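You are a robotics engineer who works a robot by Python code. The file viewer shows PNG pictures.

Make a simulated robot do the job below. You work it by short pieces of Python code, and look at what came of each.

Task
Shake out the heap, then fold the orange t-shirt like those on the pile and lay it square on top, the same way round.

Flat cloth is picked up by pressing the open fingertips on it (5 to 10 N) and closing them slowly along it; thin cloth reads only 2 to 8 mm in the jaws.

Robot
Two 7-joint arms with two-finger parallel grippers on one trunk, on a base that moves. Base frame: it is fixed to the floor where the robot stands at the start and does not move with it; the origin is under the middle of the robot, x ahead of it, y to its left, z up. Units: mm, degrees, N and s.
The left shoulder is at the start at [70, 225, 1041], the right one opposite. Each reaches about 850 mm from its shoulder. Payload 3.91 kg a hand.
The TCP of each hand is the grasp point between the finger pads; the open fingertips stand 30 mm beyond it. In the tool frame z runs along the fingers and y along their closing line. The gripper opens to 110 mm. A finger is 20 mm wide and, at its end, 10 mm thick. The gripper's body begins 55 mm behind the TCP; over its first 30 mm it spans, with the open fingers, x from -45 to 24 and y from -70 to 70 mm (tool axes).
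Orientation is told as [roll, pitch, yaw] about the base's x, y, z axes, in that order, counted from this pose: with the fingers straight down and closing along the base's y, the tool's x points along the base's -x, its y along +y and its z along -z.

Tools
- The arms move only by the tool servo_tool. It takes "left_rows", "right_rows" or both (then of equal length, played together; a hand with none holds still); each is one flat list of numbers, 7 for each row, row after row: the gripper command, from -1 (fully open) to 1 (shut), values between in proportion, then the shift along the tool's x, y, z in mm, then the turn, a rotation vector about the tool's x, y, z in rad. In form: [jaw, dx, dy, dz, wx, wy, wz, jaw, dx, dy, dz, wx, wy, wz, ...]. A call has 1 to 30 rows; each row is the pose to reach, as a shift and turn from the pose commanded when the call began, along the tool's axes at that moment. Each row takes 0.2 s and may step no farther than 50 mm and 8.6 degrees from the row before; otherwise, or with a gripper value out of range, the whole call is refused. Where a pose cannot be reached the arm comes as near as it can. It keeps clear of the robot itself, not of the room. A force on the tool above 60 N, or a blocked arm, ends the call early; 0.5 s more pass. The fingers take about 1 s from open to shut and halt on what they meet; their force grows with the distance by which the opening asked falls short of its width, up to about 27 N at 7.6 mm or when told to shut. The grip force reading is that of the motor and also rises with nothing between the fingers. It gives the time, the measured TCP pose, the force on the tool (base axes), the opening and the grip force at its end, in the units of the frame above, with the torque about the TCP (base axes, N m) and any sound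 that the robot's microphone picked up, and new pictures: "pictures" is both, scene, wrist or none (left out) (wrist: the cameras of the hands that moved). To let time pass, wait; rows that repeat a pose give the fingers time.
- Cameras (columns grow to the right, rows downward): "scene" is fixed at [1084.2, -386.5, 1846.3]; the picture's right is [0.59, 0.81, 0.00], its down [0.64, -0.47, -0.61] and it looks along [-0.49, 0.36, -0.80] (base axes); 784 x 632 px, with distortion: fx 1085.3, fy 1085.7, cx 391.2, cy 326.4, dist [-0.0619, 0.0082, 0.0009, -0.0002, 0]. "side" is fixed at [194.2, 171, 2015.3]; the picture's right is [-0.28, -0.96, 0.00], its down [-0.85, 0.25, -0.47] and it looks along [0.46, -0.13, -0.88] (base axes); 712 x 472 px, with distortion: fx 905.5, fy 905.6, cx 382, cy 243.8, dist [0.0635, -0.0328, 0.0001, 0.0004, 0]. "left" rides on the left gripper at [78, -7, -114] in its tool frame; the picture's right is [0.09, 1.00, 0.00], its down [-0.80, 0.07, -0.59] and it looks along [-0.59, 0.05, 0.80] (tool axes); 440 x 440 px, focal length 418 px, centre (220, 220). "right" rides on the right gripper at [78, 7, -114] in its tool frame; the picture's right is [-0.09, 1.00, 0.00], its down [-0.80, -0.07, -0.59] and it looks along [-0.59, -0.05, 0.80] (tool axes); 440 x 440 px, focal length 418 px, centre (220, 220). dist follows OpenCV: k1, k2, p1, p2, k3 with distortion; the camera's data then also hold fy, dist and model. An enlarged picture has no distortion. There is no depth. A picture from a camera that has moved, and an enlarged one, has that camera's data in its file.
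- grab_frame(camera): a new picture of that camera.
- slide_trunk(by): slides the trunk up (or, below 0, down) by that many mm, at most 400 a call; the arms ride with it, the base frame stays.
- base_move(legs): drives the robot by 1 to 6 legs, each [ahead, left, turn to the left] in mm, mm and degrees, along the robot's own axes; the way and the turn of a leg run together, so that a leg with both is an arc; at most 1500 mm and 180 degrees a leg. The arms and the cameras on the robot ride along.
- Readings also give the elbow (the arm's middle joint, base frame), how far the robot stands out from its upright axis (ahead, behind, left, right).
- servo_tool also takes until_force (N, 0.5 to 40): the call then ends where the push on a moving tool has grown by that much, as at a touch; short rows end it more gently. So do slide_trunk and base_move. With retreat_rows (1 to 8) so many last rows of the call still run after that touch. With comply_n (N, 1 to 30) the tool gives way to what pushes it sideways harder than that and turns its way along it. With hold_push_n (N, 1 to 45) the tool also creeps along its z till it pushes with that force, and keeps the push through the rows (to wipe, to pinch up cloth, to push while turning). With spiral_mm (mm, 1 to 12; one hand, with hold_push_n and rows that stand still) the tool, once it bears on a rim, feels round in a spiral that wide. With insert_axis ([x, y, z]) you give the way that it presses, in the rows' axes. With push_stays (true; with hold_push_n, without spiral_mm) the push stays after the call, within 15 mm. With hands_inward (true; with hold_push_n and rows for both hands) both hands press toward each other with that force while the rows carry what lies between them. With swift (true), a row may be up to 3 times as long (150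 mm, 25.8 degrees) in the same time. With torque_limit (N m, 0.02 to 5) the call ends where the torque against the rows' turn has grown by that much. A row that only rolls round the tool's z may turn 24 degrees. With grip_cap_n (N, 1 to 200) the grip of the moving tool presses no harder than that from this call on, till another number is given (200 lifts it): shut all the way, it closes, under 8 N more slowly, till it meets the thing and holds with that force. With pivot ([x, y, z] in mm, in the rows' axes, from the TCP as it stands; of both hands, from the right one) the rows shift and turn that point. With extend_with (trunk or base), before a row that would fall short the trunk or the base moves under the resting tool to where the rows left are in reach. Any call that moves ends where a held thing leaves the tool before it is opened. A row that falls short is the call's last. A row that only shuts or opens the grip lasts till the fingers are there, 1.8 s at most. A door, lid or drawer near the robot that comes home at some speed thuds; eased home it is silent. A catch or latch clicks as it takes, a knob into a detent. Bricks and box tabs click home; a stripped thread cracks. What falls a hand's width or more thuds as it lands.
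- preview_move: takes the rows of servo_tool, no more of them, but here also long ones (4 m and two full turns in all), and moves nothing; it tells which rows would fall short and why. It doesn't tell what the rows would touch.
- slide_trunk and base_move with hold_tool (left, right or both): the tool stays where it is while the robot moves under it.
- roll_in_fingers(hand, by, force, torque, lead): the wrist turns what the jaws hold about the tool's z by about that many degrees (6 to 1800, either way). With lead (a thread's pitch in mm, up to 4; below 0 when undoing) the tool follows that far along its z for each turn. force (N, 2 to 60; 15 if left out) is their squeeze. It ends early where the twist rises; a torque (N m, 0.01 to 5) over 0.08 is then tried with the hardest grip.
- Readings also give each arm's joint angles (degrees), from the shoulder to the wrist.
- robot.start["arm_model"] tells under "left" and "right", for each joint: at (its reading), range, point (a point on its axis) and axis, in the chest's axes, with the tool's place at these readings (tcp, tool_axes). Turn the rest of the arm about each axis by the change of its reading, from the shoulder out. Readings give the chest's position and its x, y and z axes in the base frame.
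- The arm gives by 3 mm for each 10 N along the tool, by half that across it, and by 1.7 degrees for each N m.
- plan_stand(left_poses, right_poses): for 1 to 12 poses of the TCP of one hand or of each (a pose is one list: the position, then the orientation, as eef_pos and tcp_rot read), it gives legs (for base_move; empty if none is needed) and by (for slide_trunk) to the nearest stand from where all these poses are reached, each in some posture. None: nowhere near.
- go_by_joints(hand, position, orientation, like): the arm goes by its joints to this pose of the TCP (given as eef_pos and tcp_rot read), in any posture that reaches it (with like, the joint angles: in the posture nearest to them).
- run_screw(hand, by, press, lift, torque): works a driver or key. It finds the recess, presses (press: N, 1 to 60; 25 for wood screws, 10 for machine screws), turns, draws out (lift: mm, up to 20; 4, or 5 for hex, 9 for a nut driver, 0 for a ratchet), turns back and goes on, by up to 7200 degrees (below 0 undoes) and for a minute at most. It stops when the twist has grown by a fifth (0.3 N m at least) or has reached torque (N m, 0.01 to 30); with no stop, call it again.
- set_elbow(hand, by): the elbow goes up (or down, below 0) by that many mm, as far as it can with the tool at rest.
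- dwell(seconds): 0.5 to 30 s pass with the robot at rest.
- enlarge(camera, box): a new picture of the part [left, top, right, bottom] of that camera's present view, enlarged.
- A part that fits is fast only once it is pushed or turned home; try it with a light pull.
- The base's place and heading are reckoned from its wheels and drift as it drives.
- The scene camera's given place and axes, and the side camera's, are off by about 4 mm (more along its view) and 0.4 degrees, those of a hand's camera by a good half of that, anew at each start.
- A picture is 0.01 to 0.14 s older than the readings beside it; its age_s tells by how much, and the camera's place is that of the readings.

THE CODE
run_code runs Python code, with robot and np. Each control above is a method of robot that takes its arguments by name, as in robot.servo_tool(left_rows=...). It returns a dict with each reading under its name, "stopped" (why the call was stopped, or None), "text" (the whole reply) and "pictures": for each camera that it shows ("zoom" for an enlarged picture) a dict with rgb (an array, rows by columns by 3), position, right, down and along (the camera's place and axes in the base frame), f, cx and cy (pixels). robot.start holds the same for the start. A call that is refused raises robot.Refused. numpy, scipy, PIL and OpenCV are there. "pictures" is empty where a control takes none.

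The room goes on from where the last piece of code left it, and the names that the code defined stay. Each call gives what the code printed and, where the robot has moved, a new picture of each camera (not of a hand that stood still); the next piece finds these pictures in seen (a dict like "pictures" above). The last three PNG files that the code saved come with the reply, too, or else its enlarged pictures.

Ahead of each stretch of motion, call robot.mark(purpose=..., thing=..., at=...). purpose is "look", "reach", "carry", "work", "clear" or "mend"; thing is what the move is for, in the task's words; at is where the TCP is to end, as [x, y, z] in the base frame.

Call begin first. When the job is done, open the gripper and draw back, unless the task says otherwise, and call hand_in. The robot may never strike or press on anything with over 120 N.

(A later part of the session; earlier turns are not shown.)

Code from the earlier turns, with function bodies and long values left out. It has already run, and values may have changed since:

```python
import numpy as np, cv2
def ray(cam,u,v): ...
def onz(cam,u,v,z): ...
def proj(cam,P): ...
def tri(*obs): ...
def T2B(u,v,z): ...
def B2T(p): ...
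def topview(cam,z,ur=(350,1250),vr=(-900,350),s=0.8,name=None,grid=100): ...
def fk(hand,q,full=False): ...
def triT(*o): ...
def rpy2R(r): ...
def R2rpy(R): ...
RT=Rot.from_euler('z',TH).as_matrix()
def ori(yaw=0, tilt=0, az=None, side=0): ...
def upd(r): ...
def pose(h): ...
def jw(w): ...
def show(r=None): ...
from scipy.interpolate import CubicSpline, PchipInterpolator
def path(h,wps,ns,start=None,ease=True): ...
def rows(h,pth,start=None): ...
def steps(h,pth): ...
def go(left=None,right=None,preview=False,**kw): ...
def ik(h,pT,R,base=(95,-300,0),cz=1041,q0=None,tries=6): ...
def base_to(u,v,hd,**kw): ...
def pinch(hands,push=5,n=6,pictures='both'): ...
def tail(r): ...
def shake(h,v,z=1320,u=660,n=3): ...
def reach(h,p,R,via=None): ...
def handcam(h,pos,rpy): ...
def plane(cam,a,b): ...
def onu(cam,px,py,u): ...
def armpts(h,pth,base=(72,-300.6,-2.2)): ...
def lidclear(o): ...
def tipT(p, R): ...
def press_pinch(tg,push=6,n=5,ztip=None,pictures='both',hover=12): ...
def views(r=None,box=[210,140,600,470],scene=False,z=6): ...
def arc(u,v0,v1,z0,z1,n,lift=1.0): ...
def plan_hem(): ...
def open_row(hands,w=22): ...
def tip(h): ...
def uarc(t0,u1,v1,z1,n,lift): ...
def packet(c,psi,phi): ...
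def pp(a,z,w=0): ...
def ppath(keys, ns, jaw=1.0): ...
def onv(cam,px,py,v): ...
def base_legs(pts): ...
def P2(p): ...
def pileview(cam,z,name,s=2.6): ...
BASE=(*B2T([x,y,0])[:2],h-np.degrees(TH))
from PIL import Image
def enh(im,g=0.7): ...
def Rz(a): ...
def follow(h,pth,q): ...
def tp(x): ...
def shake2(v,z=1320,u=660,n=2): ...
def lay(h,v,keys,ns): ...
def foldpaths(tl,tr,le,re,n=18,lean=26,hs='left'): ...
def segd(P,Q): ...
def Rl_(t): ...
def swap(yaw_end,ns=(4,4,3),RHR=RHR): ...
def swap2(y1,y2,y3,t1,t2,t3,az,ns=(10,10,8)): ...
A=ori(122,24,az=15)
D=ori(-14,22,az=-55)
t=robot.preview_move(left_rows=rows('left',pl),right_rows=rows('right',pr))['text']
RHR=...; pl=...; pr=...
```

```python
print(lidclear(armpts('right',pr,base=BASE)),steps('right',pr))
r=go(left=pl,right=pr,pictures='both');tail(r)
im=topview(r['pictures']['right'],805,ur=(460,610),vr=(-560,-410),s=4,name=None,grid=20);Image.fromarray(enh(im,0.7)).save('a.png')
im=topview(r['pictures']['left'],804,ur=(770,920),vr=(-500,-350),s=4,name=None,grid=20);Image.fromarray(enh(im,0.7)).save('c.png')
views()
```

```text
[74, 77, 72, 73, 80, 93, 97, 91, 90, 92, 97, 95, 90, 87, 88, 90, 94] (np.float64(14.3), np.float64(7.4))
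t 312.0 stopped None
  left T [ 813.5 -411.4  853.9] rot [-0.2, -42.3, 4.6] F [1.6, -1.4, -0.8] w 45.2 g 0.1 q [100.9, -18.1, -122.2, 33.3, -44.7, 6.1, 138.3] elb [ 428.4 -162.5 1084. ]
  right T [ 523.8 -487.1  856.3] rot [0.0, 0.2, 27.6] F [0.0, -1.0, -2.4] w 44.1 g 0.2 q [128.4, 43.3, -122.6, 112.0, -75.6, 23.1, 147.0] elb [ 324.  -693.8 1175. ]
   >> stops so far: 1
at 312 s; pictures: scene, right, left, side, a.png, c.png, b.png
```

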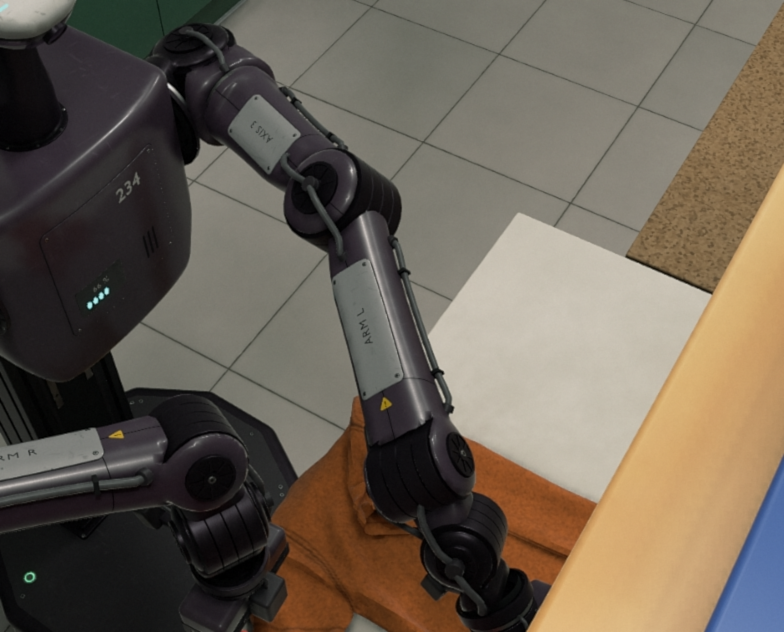

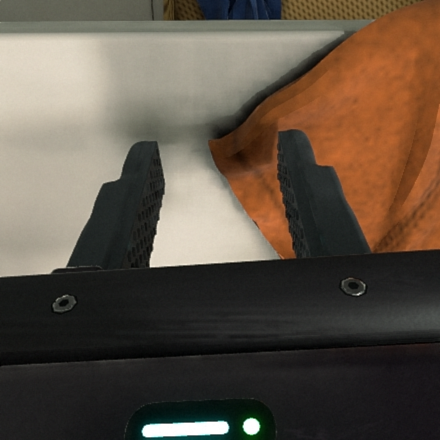

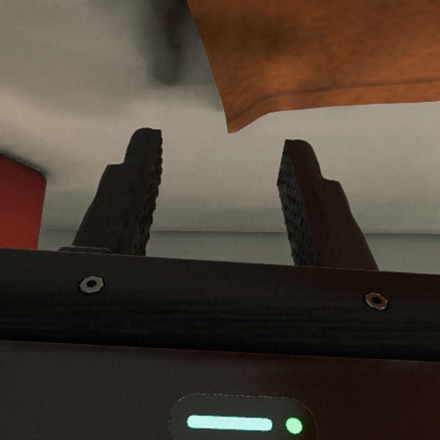

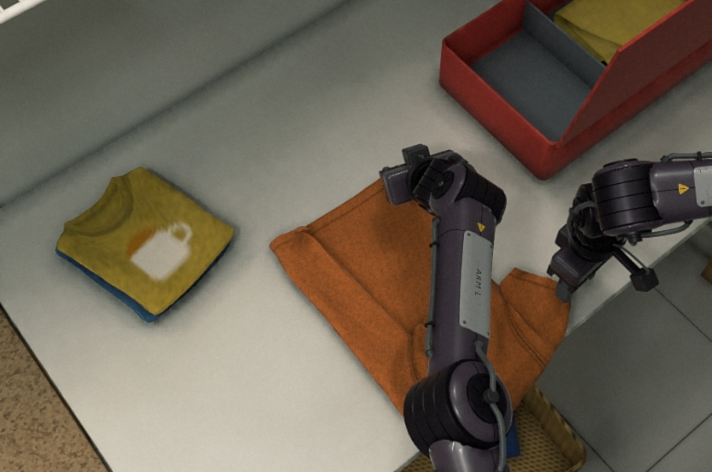

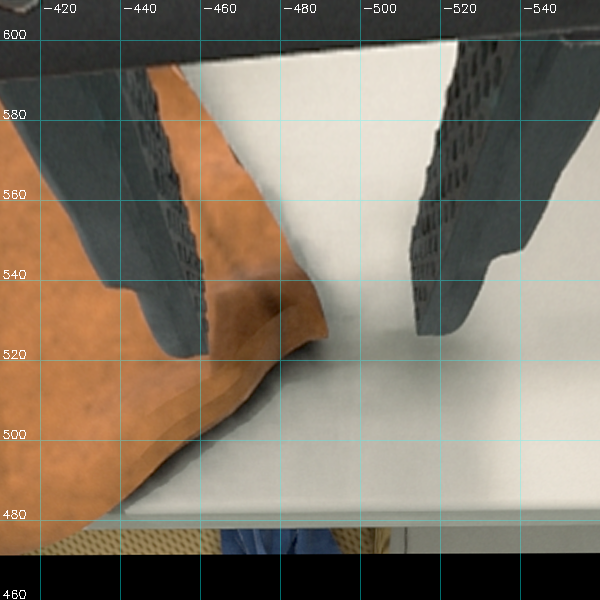

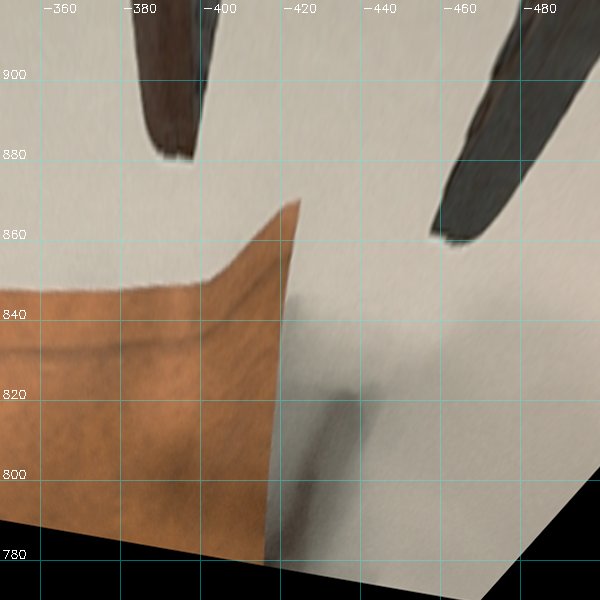

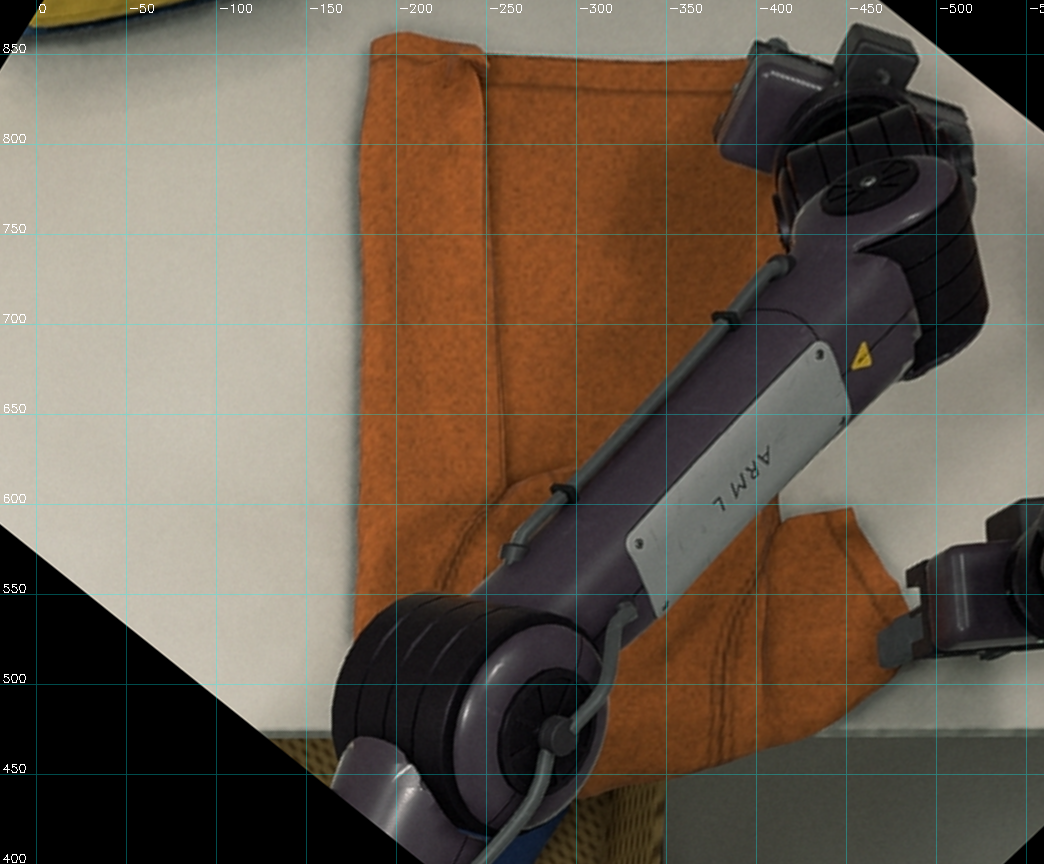

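```python
Rs2=ori(5,0)
r=press_pinch({'right':((527,-489),Rs2),'left':((835,-420),RHR)},ztip=802.3,push=6,hover=10)
views(scene=True)
print(tip('left'),tip('right'))
```

```text
t 313.4 stopped None
  left T [ 816.4 -414.1  831.1] rot [0.3, -41.8, 4.2] F [1.0, 0.3, 2.0] w 45.2 g 0.1 q [97.0, -20.9, -124.0, 27.4, -43.8, 7.1, 136.6] elb [ 424.  -175.8 1064. ]
  right T [ 527.2 -489.4  832.7] rot [0.2, 0.2, 27.1] F [0.4, 0.4, 0.7] w 44.1 g 0.1 q [126.0, 43.1, -124.6, 111.5, -72.7, 20.6, 147.4] elb [ 330.4 -694.3 1167. ]
   >> stops so far: 1
t 316.8 stopped None
  left T [ 819.3 -415.2  830.5] rot [0.1, -42.0, 4.6] F [-2.4, 1.2, 8.0] w 2.3 g 20.7 q [95.2, -23.2, -125.4, 22.3, -43.6, 9.1, 135.7] elb [ 419.7 -186.  1054. ]
  right T [ 526.8 -488.6  832.6] rot [0.0, -0.3, 27.2] F [-0.4, -0.3, 5.8] w 3.1 g 19.6 q [125.8, 43.1, -124.4, 111.6, -72.6, 20.0, 147.6] elb [ 330.4 -694.3 1167. ]
   >> stops so far: 1
[ 838.4 -421.3  808.2] [ 527.  -488.6  802.6]
at 317 s; pictures: scene, right, left, side, b.png, a.png
```

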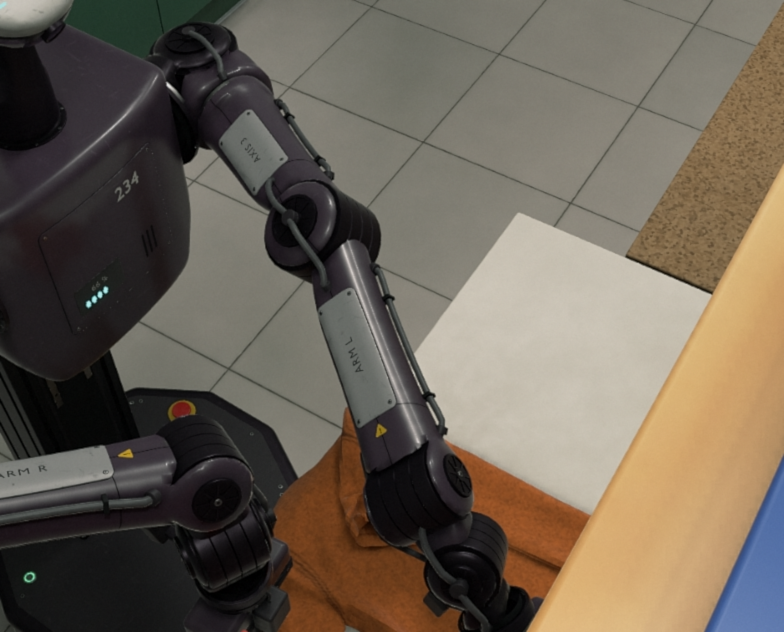

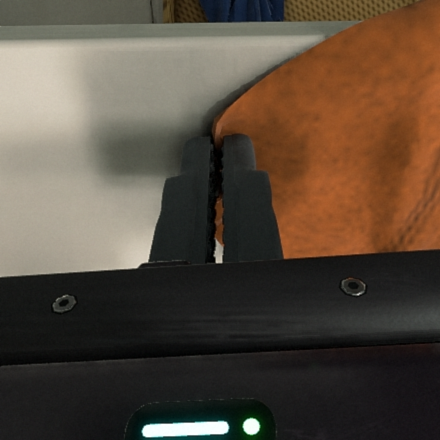

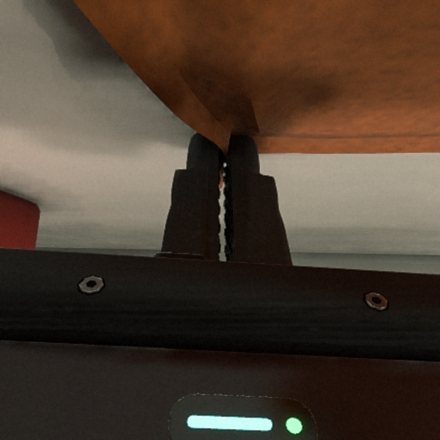

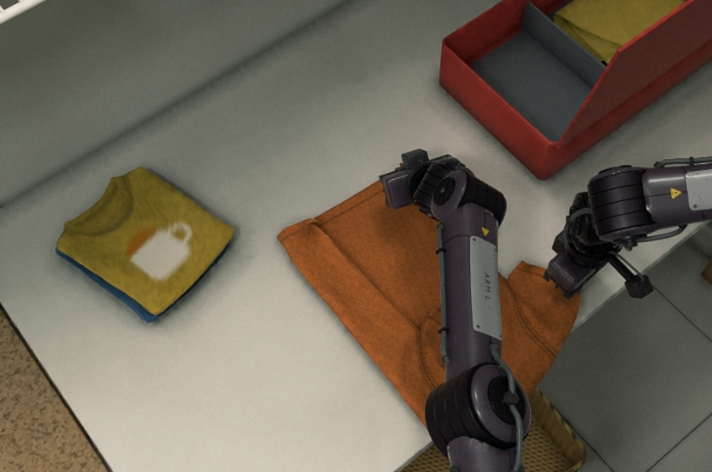

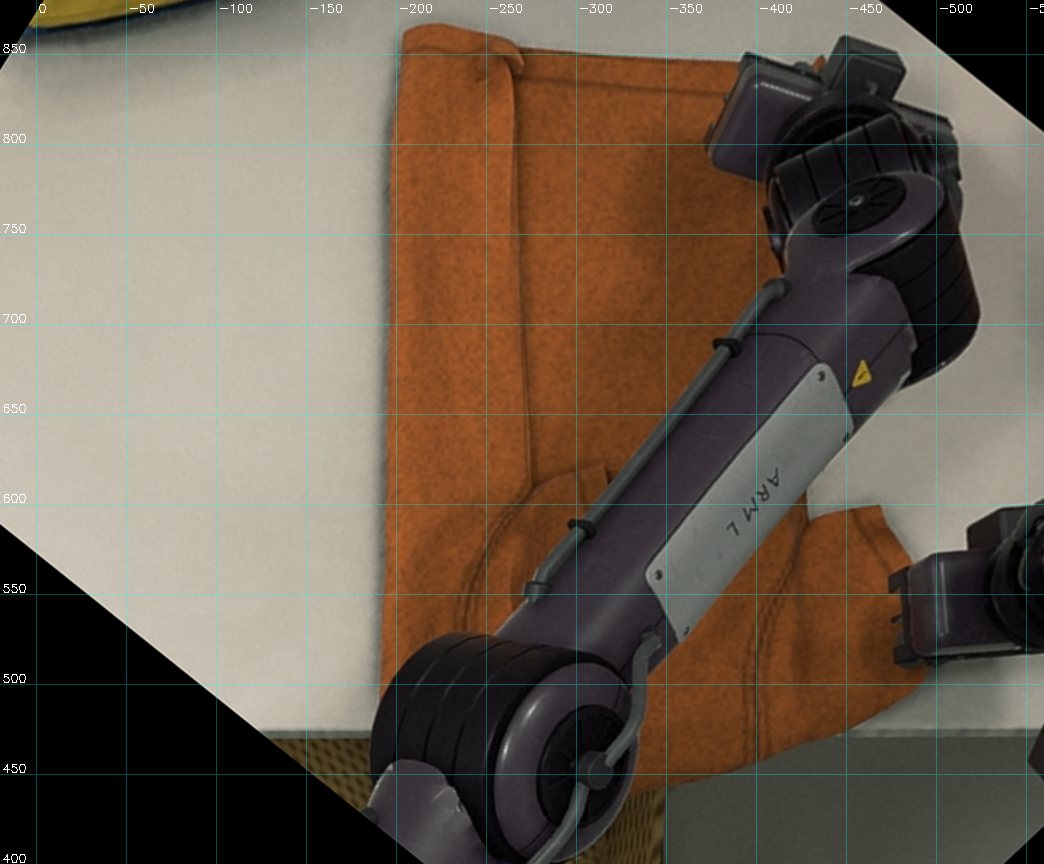

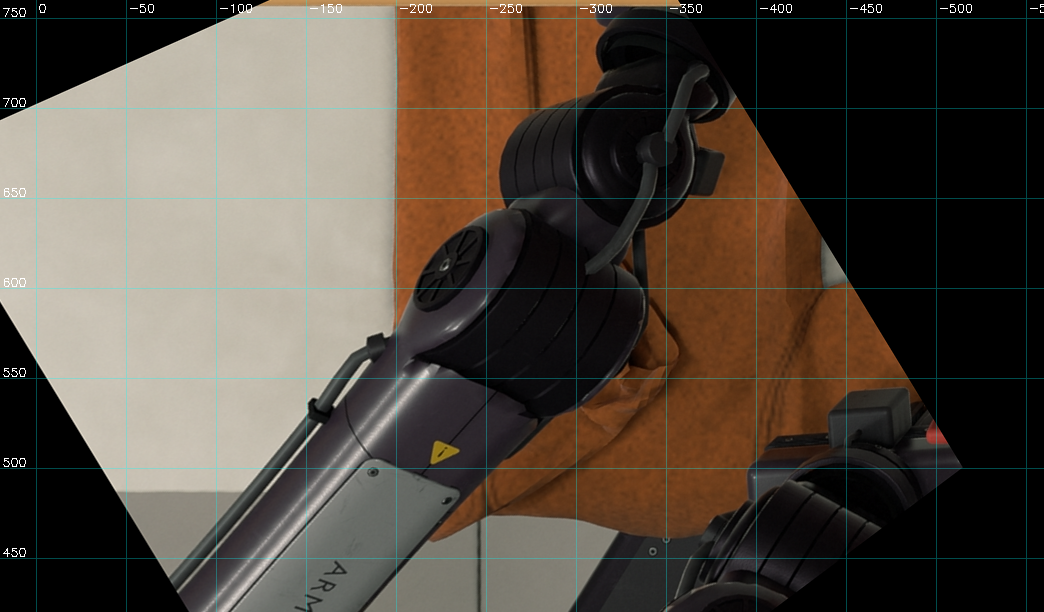

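```python
def polar(F,t0,uend,zend,rhos,n,sgn):
    # fold about v=F; rhos at angles 0,45,90,135,160,180
    out=[]
    for i in range(1,n+1):
        s=i/n; s=s-0.5*np.sin(2*np.pi*s)/(2*np.pi); a=180*s
        rho=PchipInterpolator([0,45,90,135,160,180],rhos)(a)
        out.append(np.array([t0[0]+(uend-t0[0])*s,F+sgn*rho*np.cos(np.radians(a)),t0[2]+(zend-t0[2])*s**2+rho*np.sin(np.radians(a))]))
    return out
tr=tip('right');tl=tip('left')
A=polar(-354,tr,536,822,[-354-tr[1],130,119,114,117,124],20,-1)
B=polar(-368,tl,841,821,[-368-tl[1],52,47,45,46,47],20,-1)
pr=[(tipT(A[i],ori(7,28*(i+1)/20,az=90)),ori(7,28*(i+1)/20,az=90),1.0) for i in range(20)]
pl=[(tipT(B[i],RHR),RHR,1.0) for i in range(20)]
r=go(left=pl,right=pr,preview=True)
ol=armpts('left',pl,base=BASE);orr=armpts('right',pr,base=BASE)
print([segd(a[2],b[2]) for a,b in zip(ol,orr)]);print(ol[-1][1].round(),orr[-1][1].round(),lidclear(orr))
print(np.array(A).round()[1::2])
```

```text
[('left', (np.float64(11.4), np.float64(0.3))), ('right', (np.float64(27.8), np.float64(2.6)))]
every row is in reach
[206, 208, 208, 207, 205, 201, 195, 188, 182, 176, 166, 158, 153, 150, 149, 150, 152, 155, 158, 162]
[ 79.   3. -66.  47. -53. -35.  93.] [ 110.   28. -107.  104.  -50.   21.  166.] [91, 89, 86, 85, 85, 88, 96, 110, 127, 146, 166, 170, 168, 166, 164, 162, 161, 159, 158, 157]
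[[ 527. -486.  825.]
 [ 528. -477.  854.]
 [ 529. -454.  888.]
 [ 530. -410.  918.]
 [ 532. -354.  926.]
 [ 533. -303.  914.]
 [ 534. -267.  888.]
 [ 535. -246.  862.]
 [ 536. -236.  840.]
 [ 536. -230.  822.]]
at 317 s; pictures: scene, side
```

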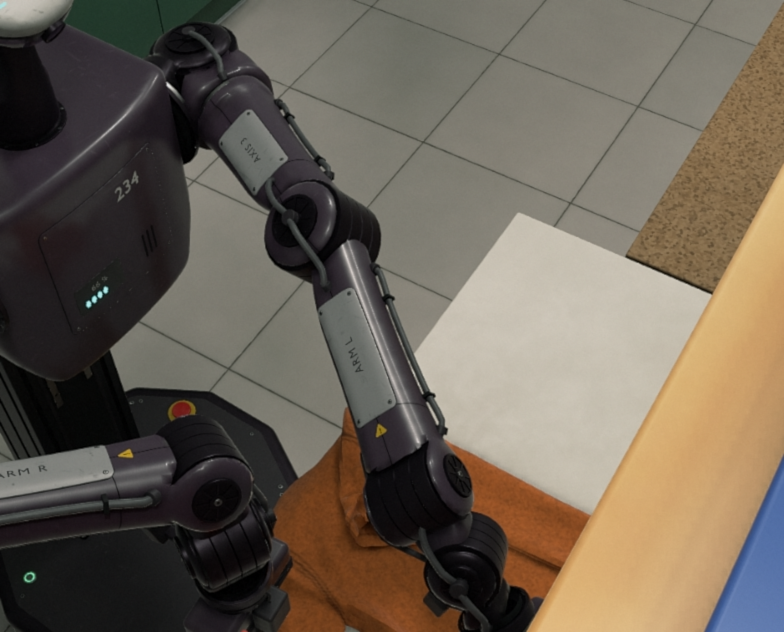

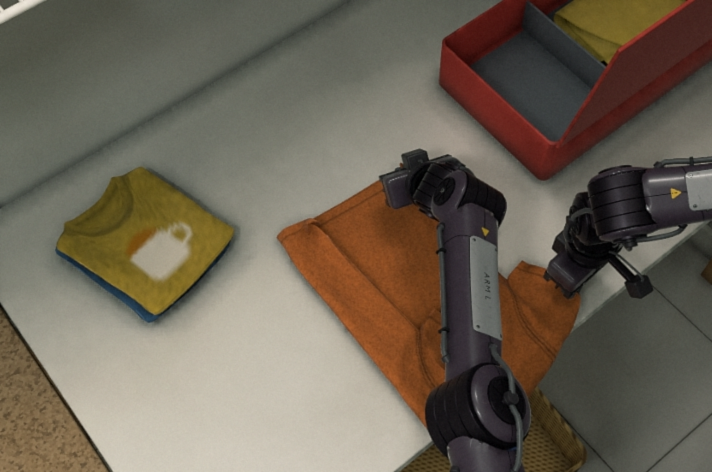

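```python
robot.mark(purpose='work',thing='orange t-shirt (fold the right side in)',at=T2B(*pr[-1][0]).round().tolist())
r=go(left=pl,right=pr,pictures='both');tail(r)
views(scene=True)
```

```text
t 321.8 stopped None
  left T [ 822.4 -315.2  839.5] rot [0.2, -41.9, 4.0] F [0.3, 0.7, 0.5] w 2.3 g 20.7 q [103.4, 1.0, -119.5, 54.1, -41.2, -0.7, 134.9] elb [ 447.8  -65.6 1102. ]
  right T [ 536.  -244.3  846.3] rot [27.6, -3.2, 28.8] F [-0.7, -0.5, -0.4] w 2.7 g 18.9 q [110.5, 27.1, -107.3, 104.9, -49.2, 20.6, 167.0] elb [ 399.1 -622.  1132. ]
   >> stops so far: 1
at 322 s; pictures: scene, right, left, side, b.png, a.png
```

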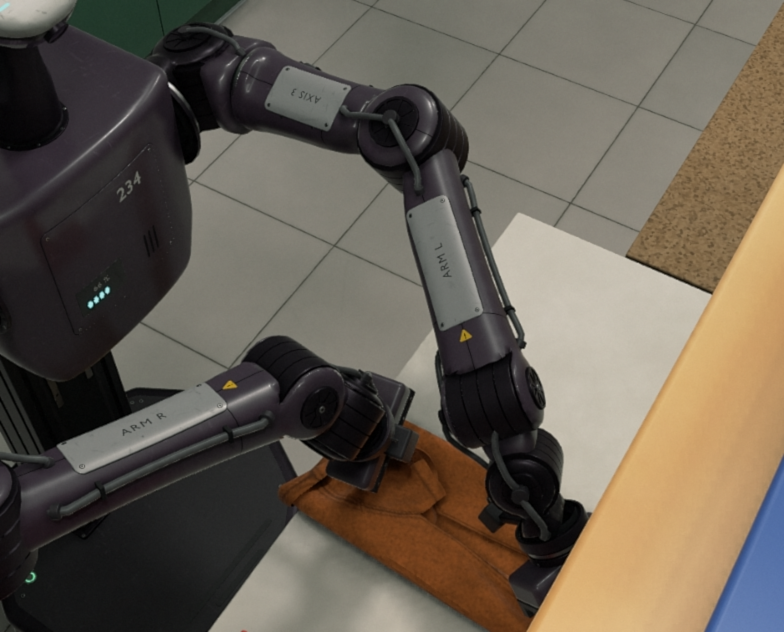

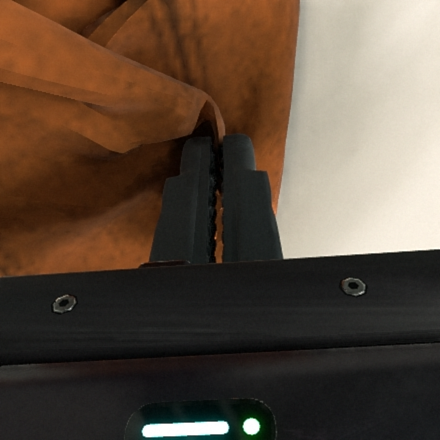

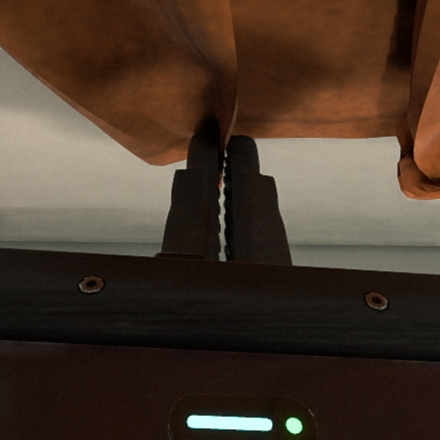

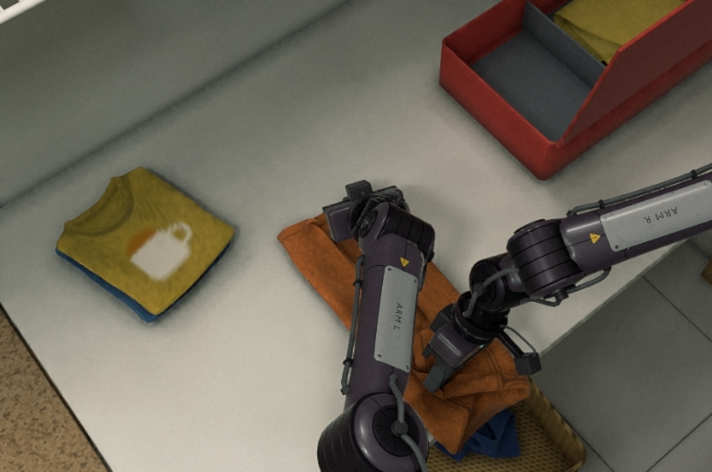

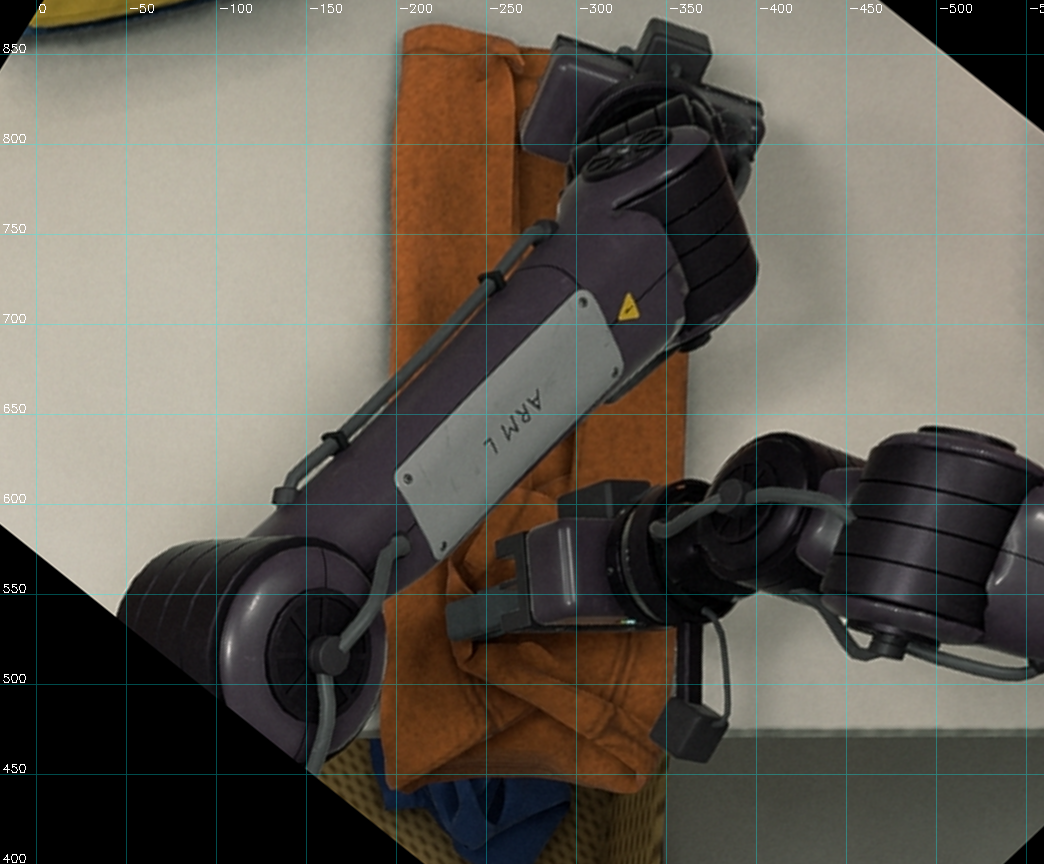

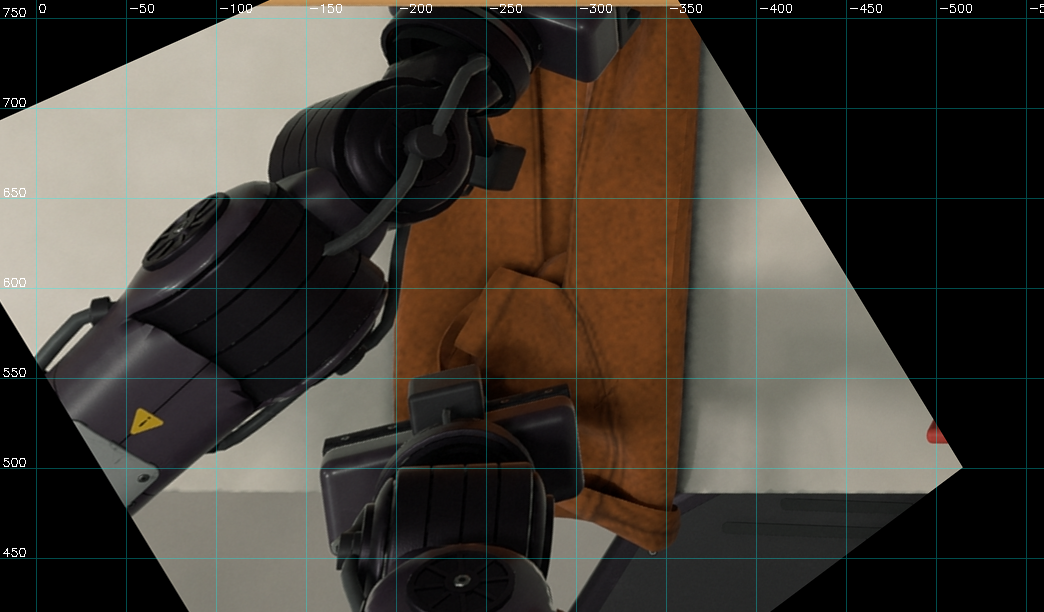

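```python
Rr_=ori(7,28,az=90)
pl=path('left',[(tipT((841,-313,824),RHR),RHR,1),(tipT((841,-306,819),RHR),RHR,1)],[2,2])
pr=path('right',[(tipT((536,-226,825),Rr_),Rr_,1),(tipT((536,-222,822),Rr_),Rr_,1)],[2,2])
r=go(left=pl,right=pr,pictures='none')
robot.mark(purpose='clear',thing='orange t-shirt (right flap)',at=T2B(540,-215,890).round().tolist())
a={}
for h in ('left','right'):
    p,R=pose(h);y=(RT.T@R)[:,1]
    a[h]=[(B2T(p)+4*y*np.sign(y[1])+np.array([0,0,2.0]),R,jw(20))]
r=go(**a,pictures='none')
Rq=ori(12,24,az=90)
pl=path('left',[(tipT((842,-282,833),RHR),RHR,None),(tipT((838,-250,870),RHR),RHR,None)],[3,3])
pr=path('right',[(tipT((536,-204,838),Rr_),Rr_,None),(tipT((540,-204,874),Rq),Rq,None)],[3,3])
t=robot.preview_move(left_rows=rows('left',pl),right_rows=rows('right',pr))['text'];print(t)
if 'every row' in t:
    r=go(left=pl,right=pr,pictures='both');tail(r)
    views(scene=True)
```

```text
t 323.0 stopped None
  left T [ 821.4 -299.2  841.4] rot [0.1, -41.9, 4.1] F [1.6, -0.9, 1.3] w 2.3 g 20.6 q [104.2, 4.1, -119.1, 57.4, -41.0, -1.5, 134.3] elb [ 448.   -49.4 1106. ]
  right T [ 536.4 -235.8  848.3] rot [28.1, -3.1, 28.4] F [0.8, -2.0, -1.7] w 2.7 g 19.2 q [110.0, 26.2, -106.5, 104.2, -49.1, 20.4, 167.8] elb [ 401.9 -617.8 1131. ]
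t 323.8 stopped None
  left T [ 823.3 -295.6  843.2] rot [0.1, -41.9, 4.0] F [0.8, -0.7, 0.7] w 20.3 g 0.1 q [104.3, 4.5, -119.1, 57.2, -41.0, -1.1, 133.8] elb [ 447.4  -48.1 1106. ]
  right T [ 536.5 -232.4  852.6] rot [28.2, -3.0, 28.4] F [0.5, -2.0, -2.1] w 19.9 g 0.1 q [110.2, 25.7, -106.0, 103.8, -49.4, 20.8, 168.2] elb [ 402.7 -615.9 1133. ]
every row is in reach
t 326.2 stopped None
  left T [ 818.4 -243.1  892.2] rot [-0.4, -42.2, 4.9] F [1.5, -1.6, -0.8] w 20.3 g 0.0 q [111.5, 13.7, -119.3, 66.4, -42.6, 1.1, 133.8] elb [ 434.     0.7 1140. ]
  right T [ 539.4 -216.8  900.7] rot [23.7, -4.9, 33.2] F [-0.2, -0.5, -1.2] w 19.9 g 0.1 q [117.2, 19.9, -104.2, 99.4, -54.6, 27.3, 166.6] elb [ 398.7 -586.2 1168. ]
   >> stops so far: 1
at 326 s; pictures: scene, right, left, side, b.png, a.png
```

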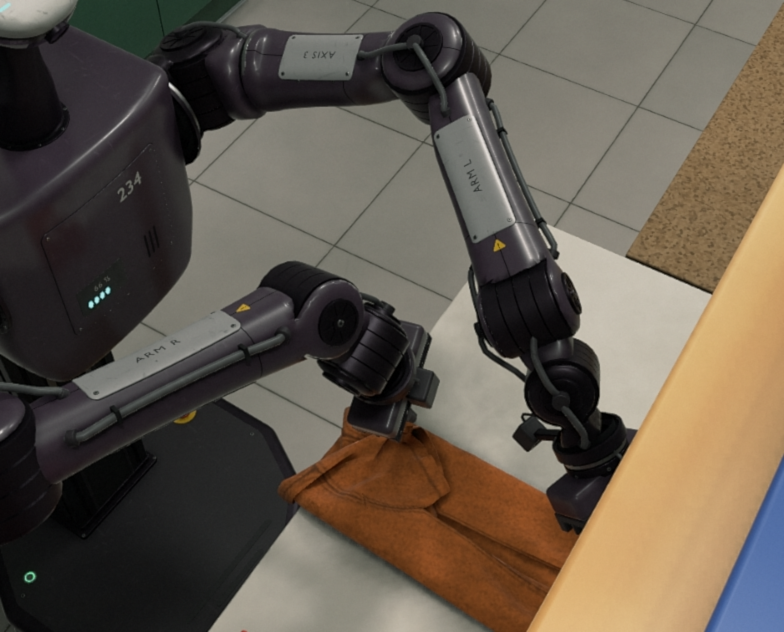

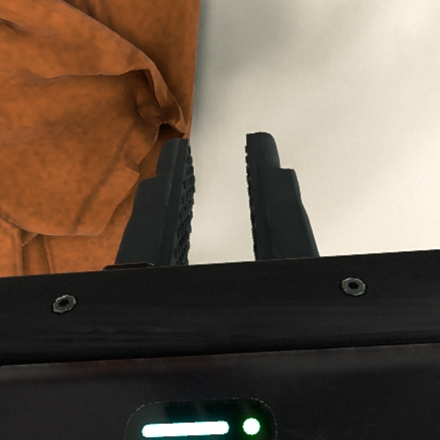

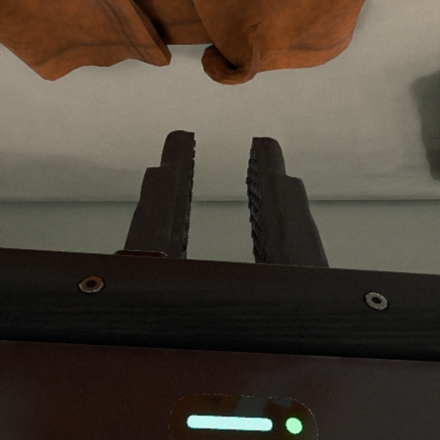

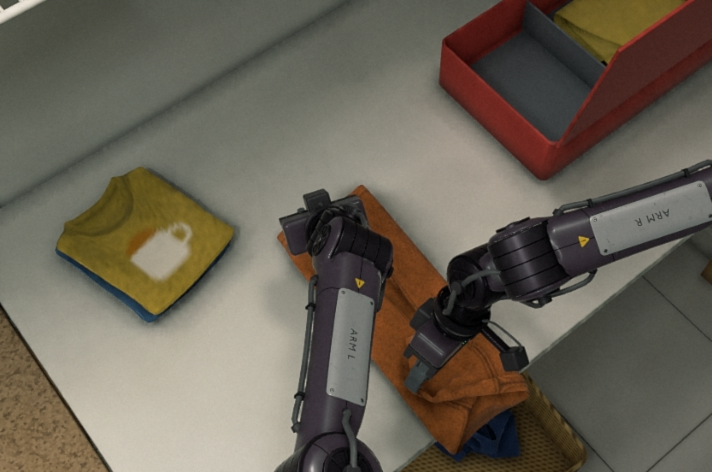

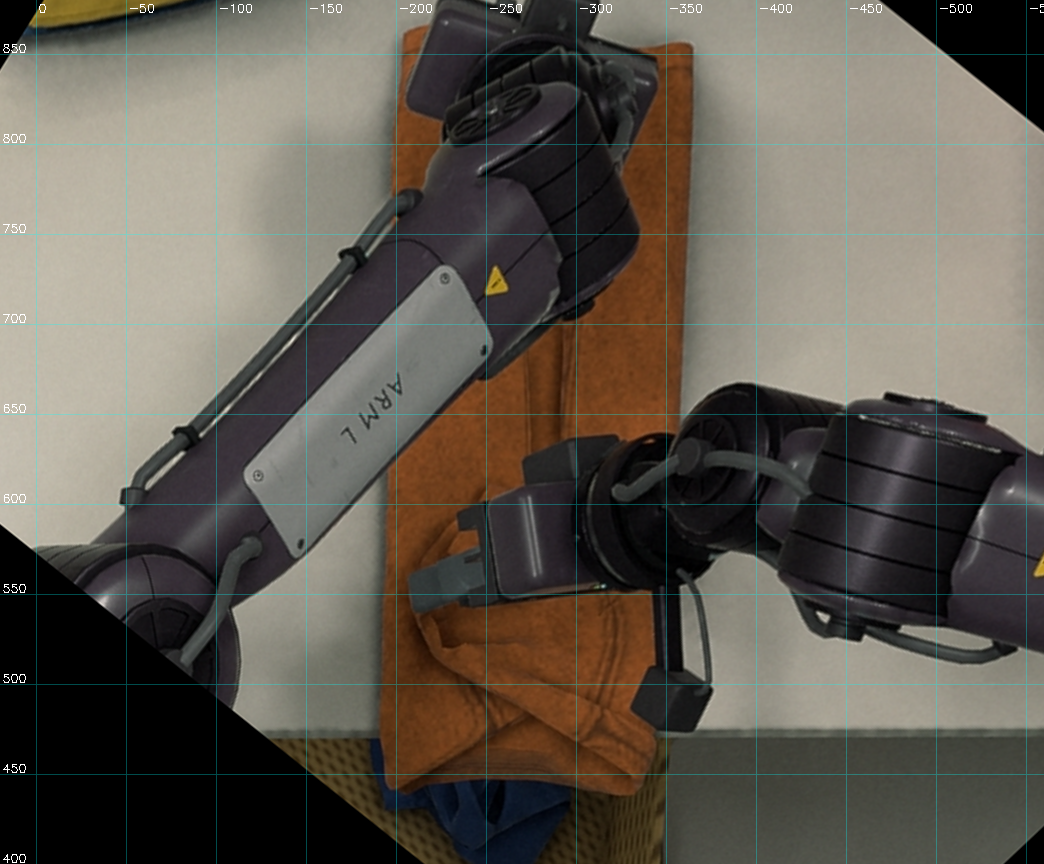

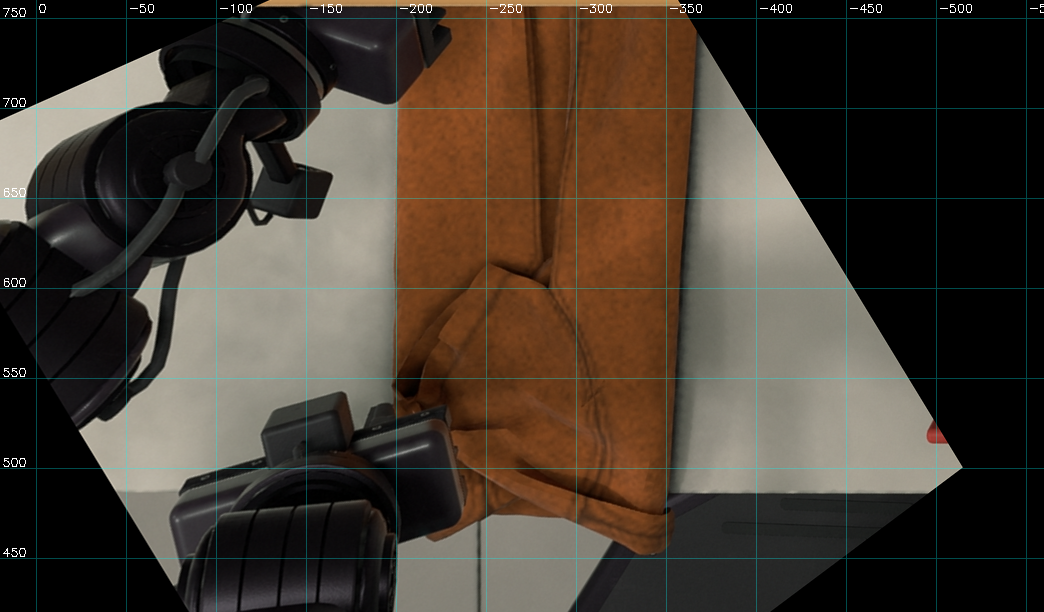

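```python
def toHem(RL,RR,zl=832,pl_=(860,-218),pr_=(852,-342),n=(8,9)):
    Rm=ori(38,26,az=65)
    pr=path('right',[(tipT((690,-335,895),Rm),Rm,jw(36)),(tipT((*pr_,zl),RR),RR,jw(46))],list(n))
    Rm2=ori(-45,36,az=-45)
    pl=path('left',[(tipT((848,-218,872),Rm2),Rm2,jw(36)),(tipT((*pl_,zl),RL),RL,jw(46))],list(n))
    return pl,pr
for (yl,tl_),(yr,tr_) in (((-70,28),(62,33)),((-65,32),(62,35)),((-60,35),(58,38)),((-55,38),(55,40)),((-75,35),(70,40))):
    RL,RR=ori(yl,tl_),ori(yr,tr_)
    pl,pr=toHem(RL,RR)
    pl.append((tipT((862,-218,804),RL),RL,0));pr.append((tipT((854,-342,805),RR),RR,0))
    print(yl,tl_,yr,tr_,robot.preview_move(left_rows=rows('left',pl),right_rows=rows('right',pr))['text'][:400])
```

```text
-70 28 62 33 left hand would fall short: row 16, 17, 18 (row 16: joint 3 at its end (1 is at the shoulder); short by 6.0 mm and 3.0 degrees; no clear posture reaches the last pose from here; it does with the base 100.0 mm ahead and 0.0 to the left; it does with the tool turned by [18.0, -20.0, 14.0] degrees about the base axes; with extend_with the robot looks for a place from which the rows are in reach)
-65 32 62 35 left hand would fall short: row 18 (row 18: joint 3 at its end (1 is at the shoulder); short by 10.0 mm and 0.0 degrees; another posture of the arm reaches the last pose; with extend_with the robot looks for a place from which the rows are in reach)
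-60 35 58 38 every row is in reach
-55 38 55 40 every row is in reach
-75 35 70 40 left hand would fall short: row 16, 17, 18 (row 16: joint 3 at its end (1 is at the shoulder); short by 3.0 mm and 2.0 degrees; no clear posture reaches the last pose from here; it does with the base 100.0 mm ahead and 0.0 to the left; it does with the tool turned by [15.0, -20.0, 17.0] degrees about the base axes; with extend_with the robot looks for a place from which the rows are in reach)
righ
at 326 s; pictures: scene, side
```

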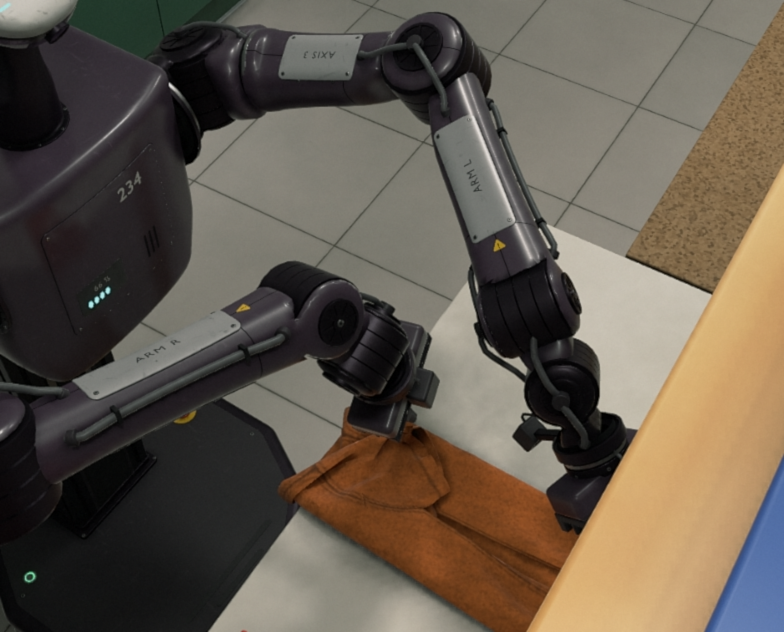

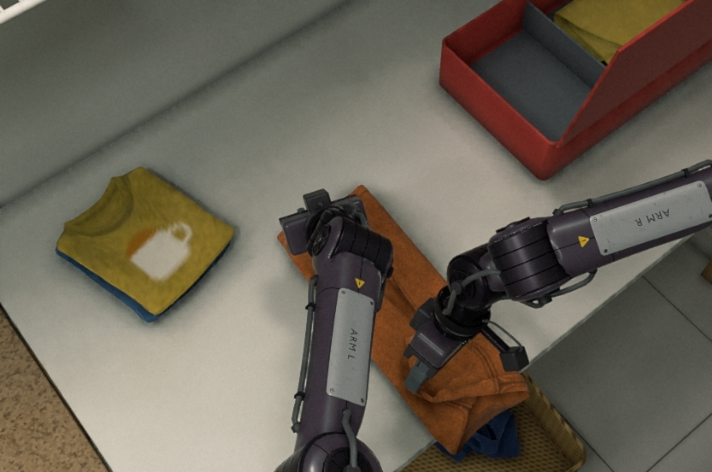

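```python
RL,RR=ori(-60,35),ori(59,36)
pl,pr=toHem(RL,RR,zl=834)
t=robot.preview_move(left_rows=rows('left',pl),right_rows=rows('right',pr))['text'];print(t)
orr=armpts('right',pr,base=BASE);ol=armpts('left',pl,base=BASE);lc=lidclear(orr);print(lc,[segd(a[2],b[2]) for a,b in zip(ol,orr)])
if 'every row' in t and min(lc)>35:
    robot.mark(purpose='reach',thing='orange t-shirt (hem, for the half fold)',at=T2B(*tipT((854,-342,808),RR)).round().tolist())
    r=go(left=pl,right=pr,pictures='both');tail(r)
    im=topview(r['pictures']['left'],807,ur=(790,920),vr=(-300,-150),s=4,name=None,grid=20);Image.fromarray(enh(im,0.7)).save('a.png')
    im=topview(r['pictures']['right'],807,ur=(790,920),vr=(-410,-260),s=4,name=None,grid=20);Image.fromarray(enh(im,0.7)).save('c.png')
    views()
```

```text
every row is in reach
[165, 161, 153, 142, 128, 114, 101, 92, 86, 79, 74, 71, 68, 68, 70, 71, 71] [158, 172, 190, 203, 207, 210, 211, 207, 197, 187, 177, 168, 162, 157, 155, 154, 154]
t 331.2 stopped None
  left T [ 850.9 -203.1  858.5] rot [0.0, -35.0, -37.7] F [0.7, -0.7, -1.3] w 46.4 g 0.0 q [101.4, 5.9, -132.4, 30.4, -28.2, 51.0, 93.0] elb [ 450.7  -37.6 1087. ]
  right T [ 843.2 -357.   860.7] rot [0.0, -35.7, 81.6] F [1.0, -0.3, -1.9] w 46.8 g 0.1 q [102.3, 5.2, -134.3, 32.4, -23.7, 51.3, 96.5] elb [ 438.1 -516.9 1091. ]
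   >> stops so far: 1
at 331 s; pictures: scene, right, left, side, a.png, c.png, b.png
```

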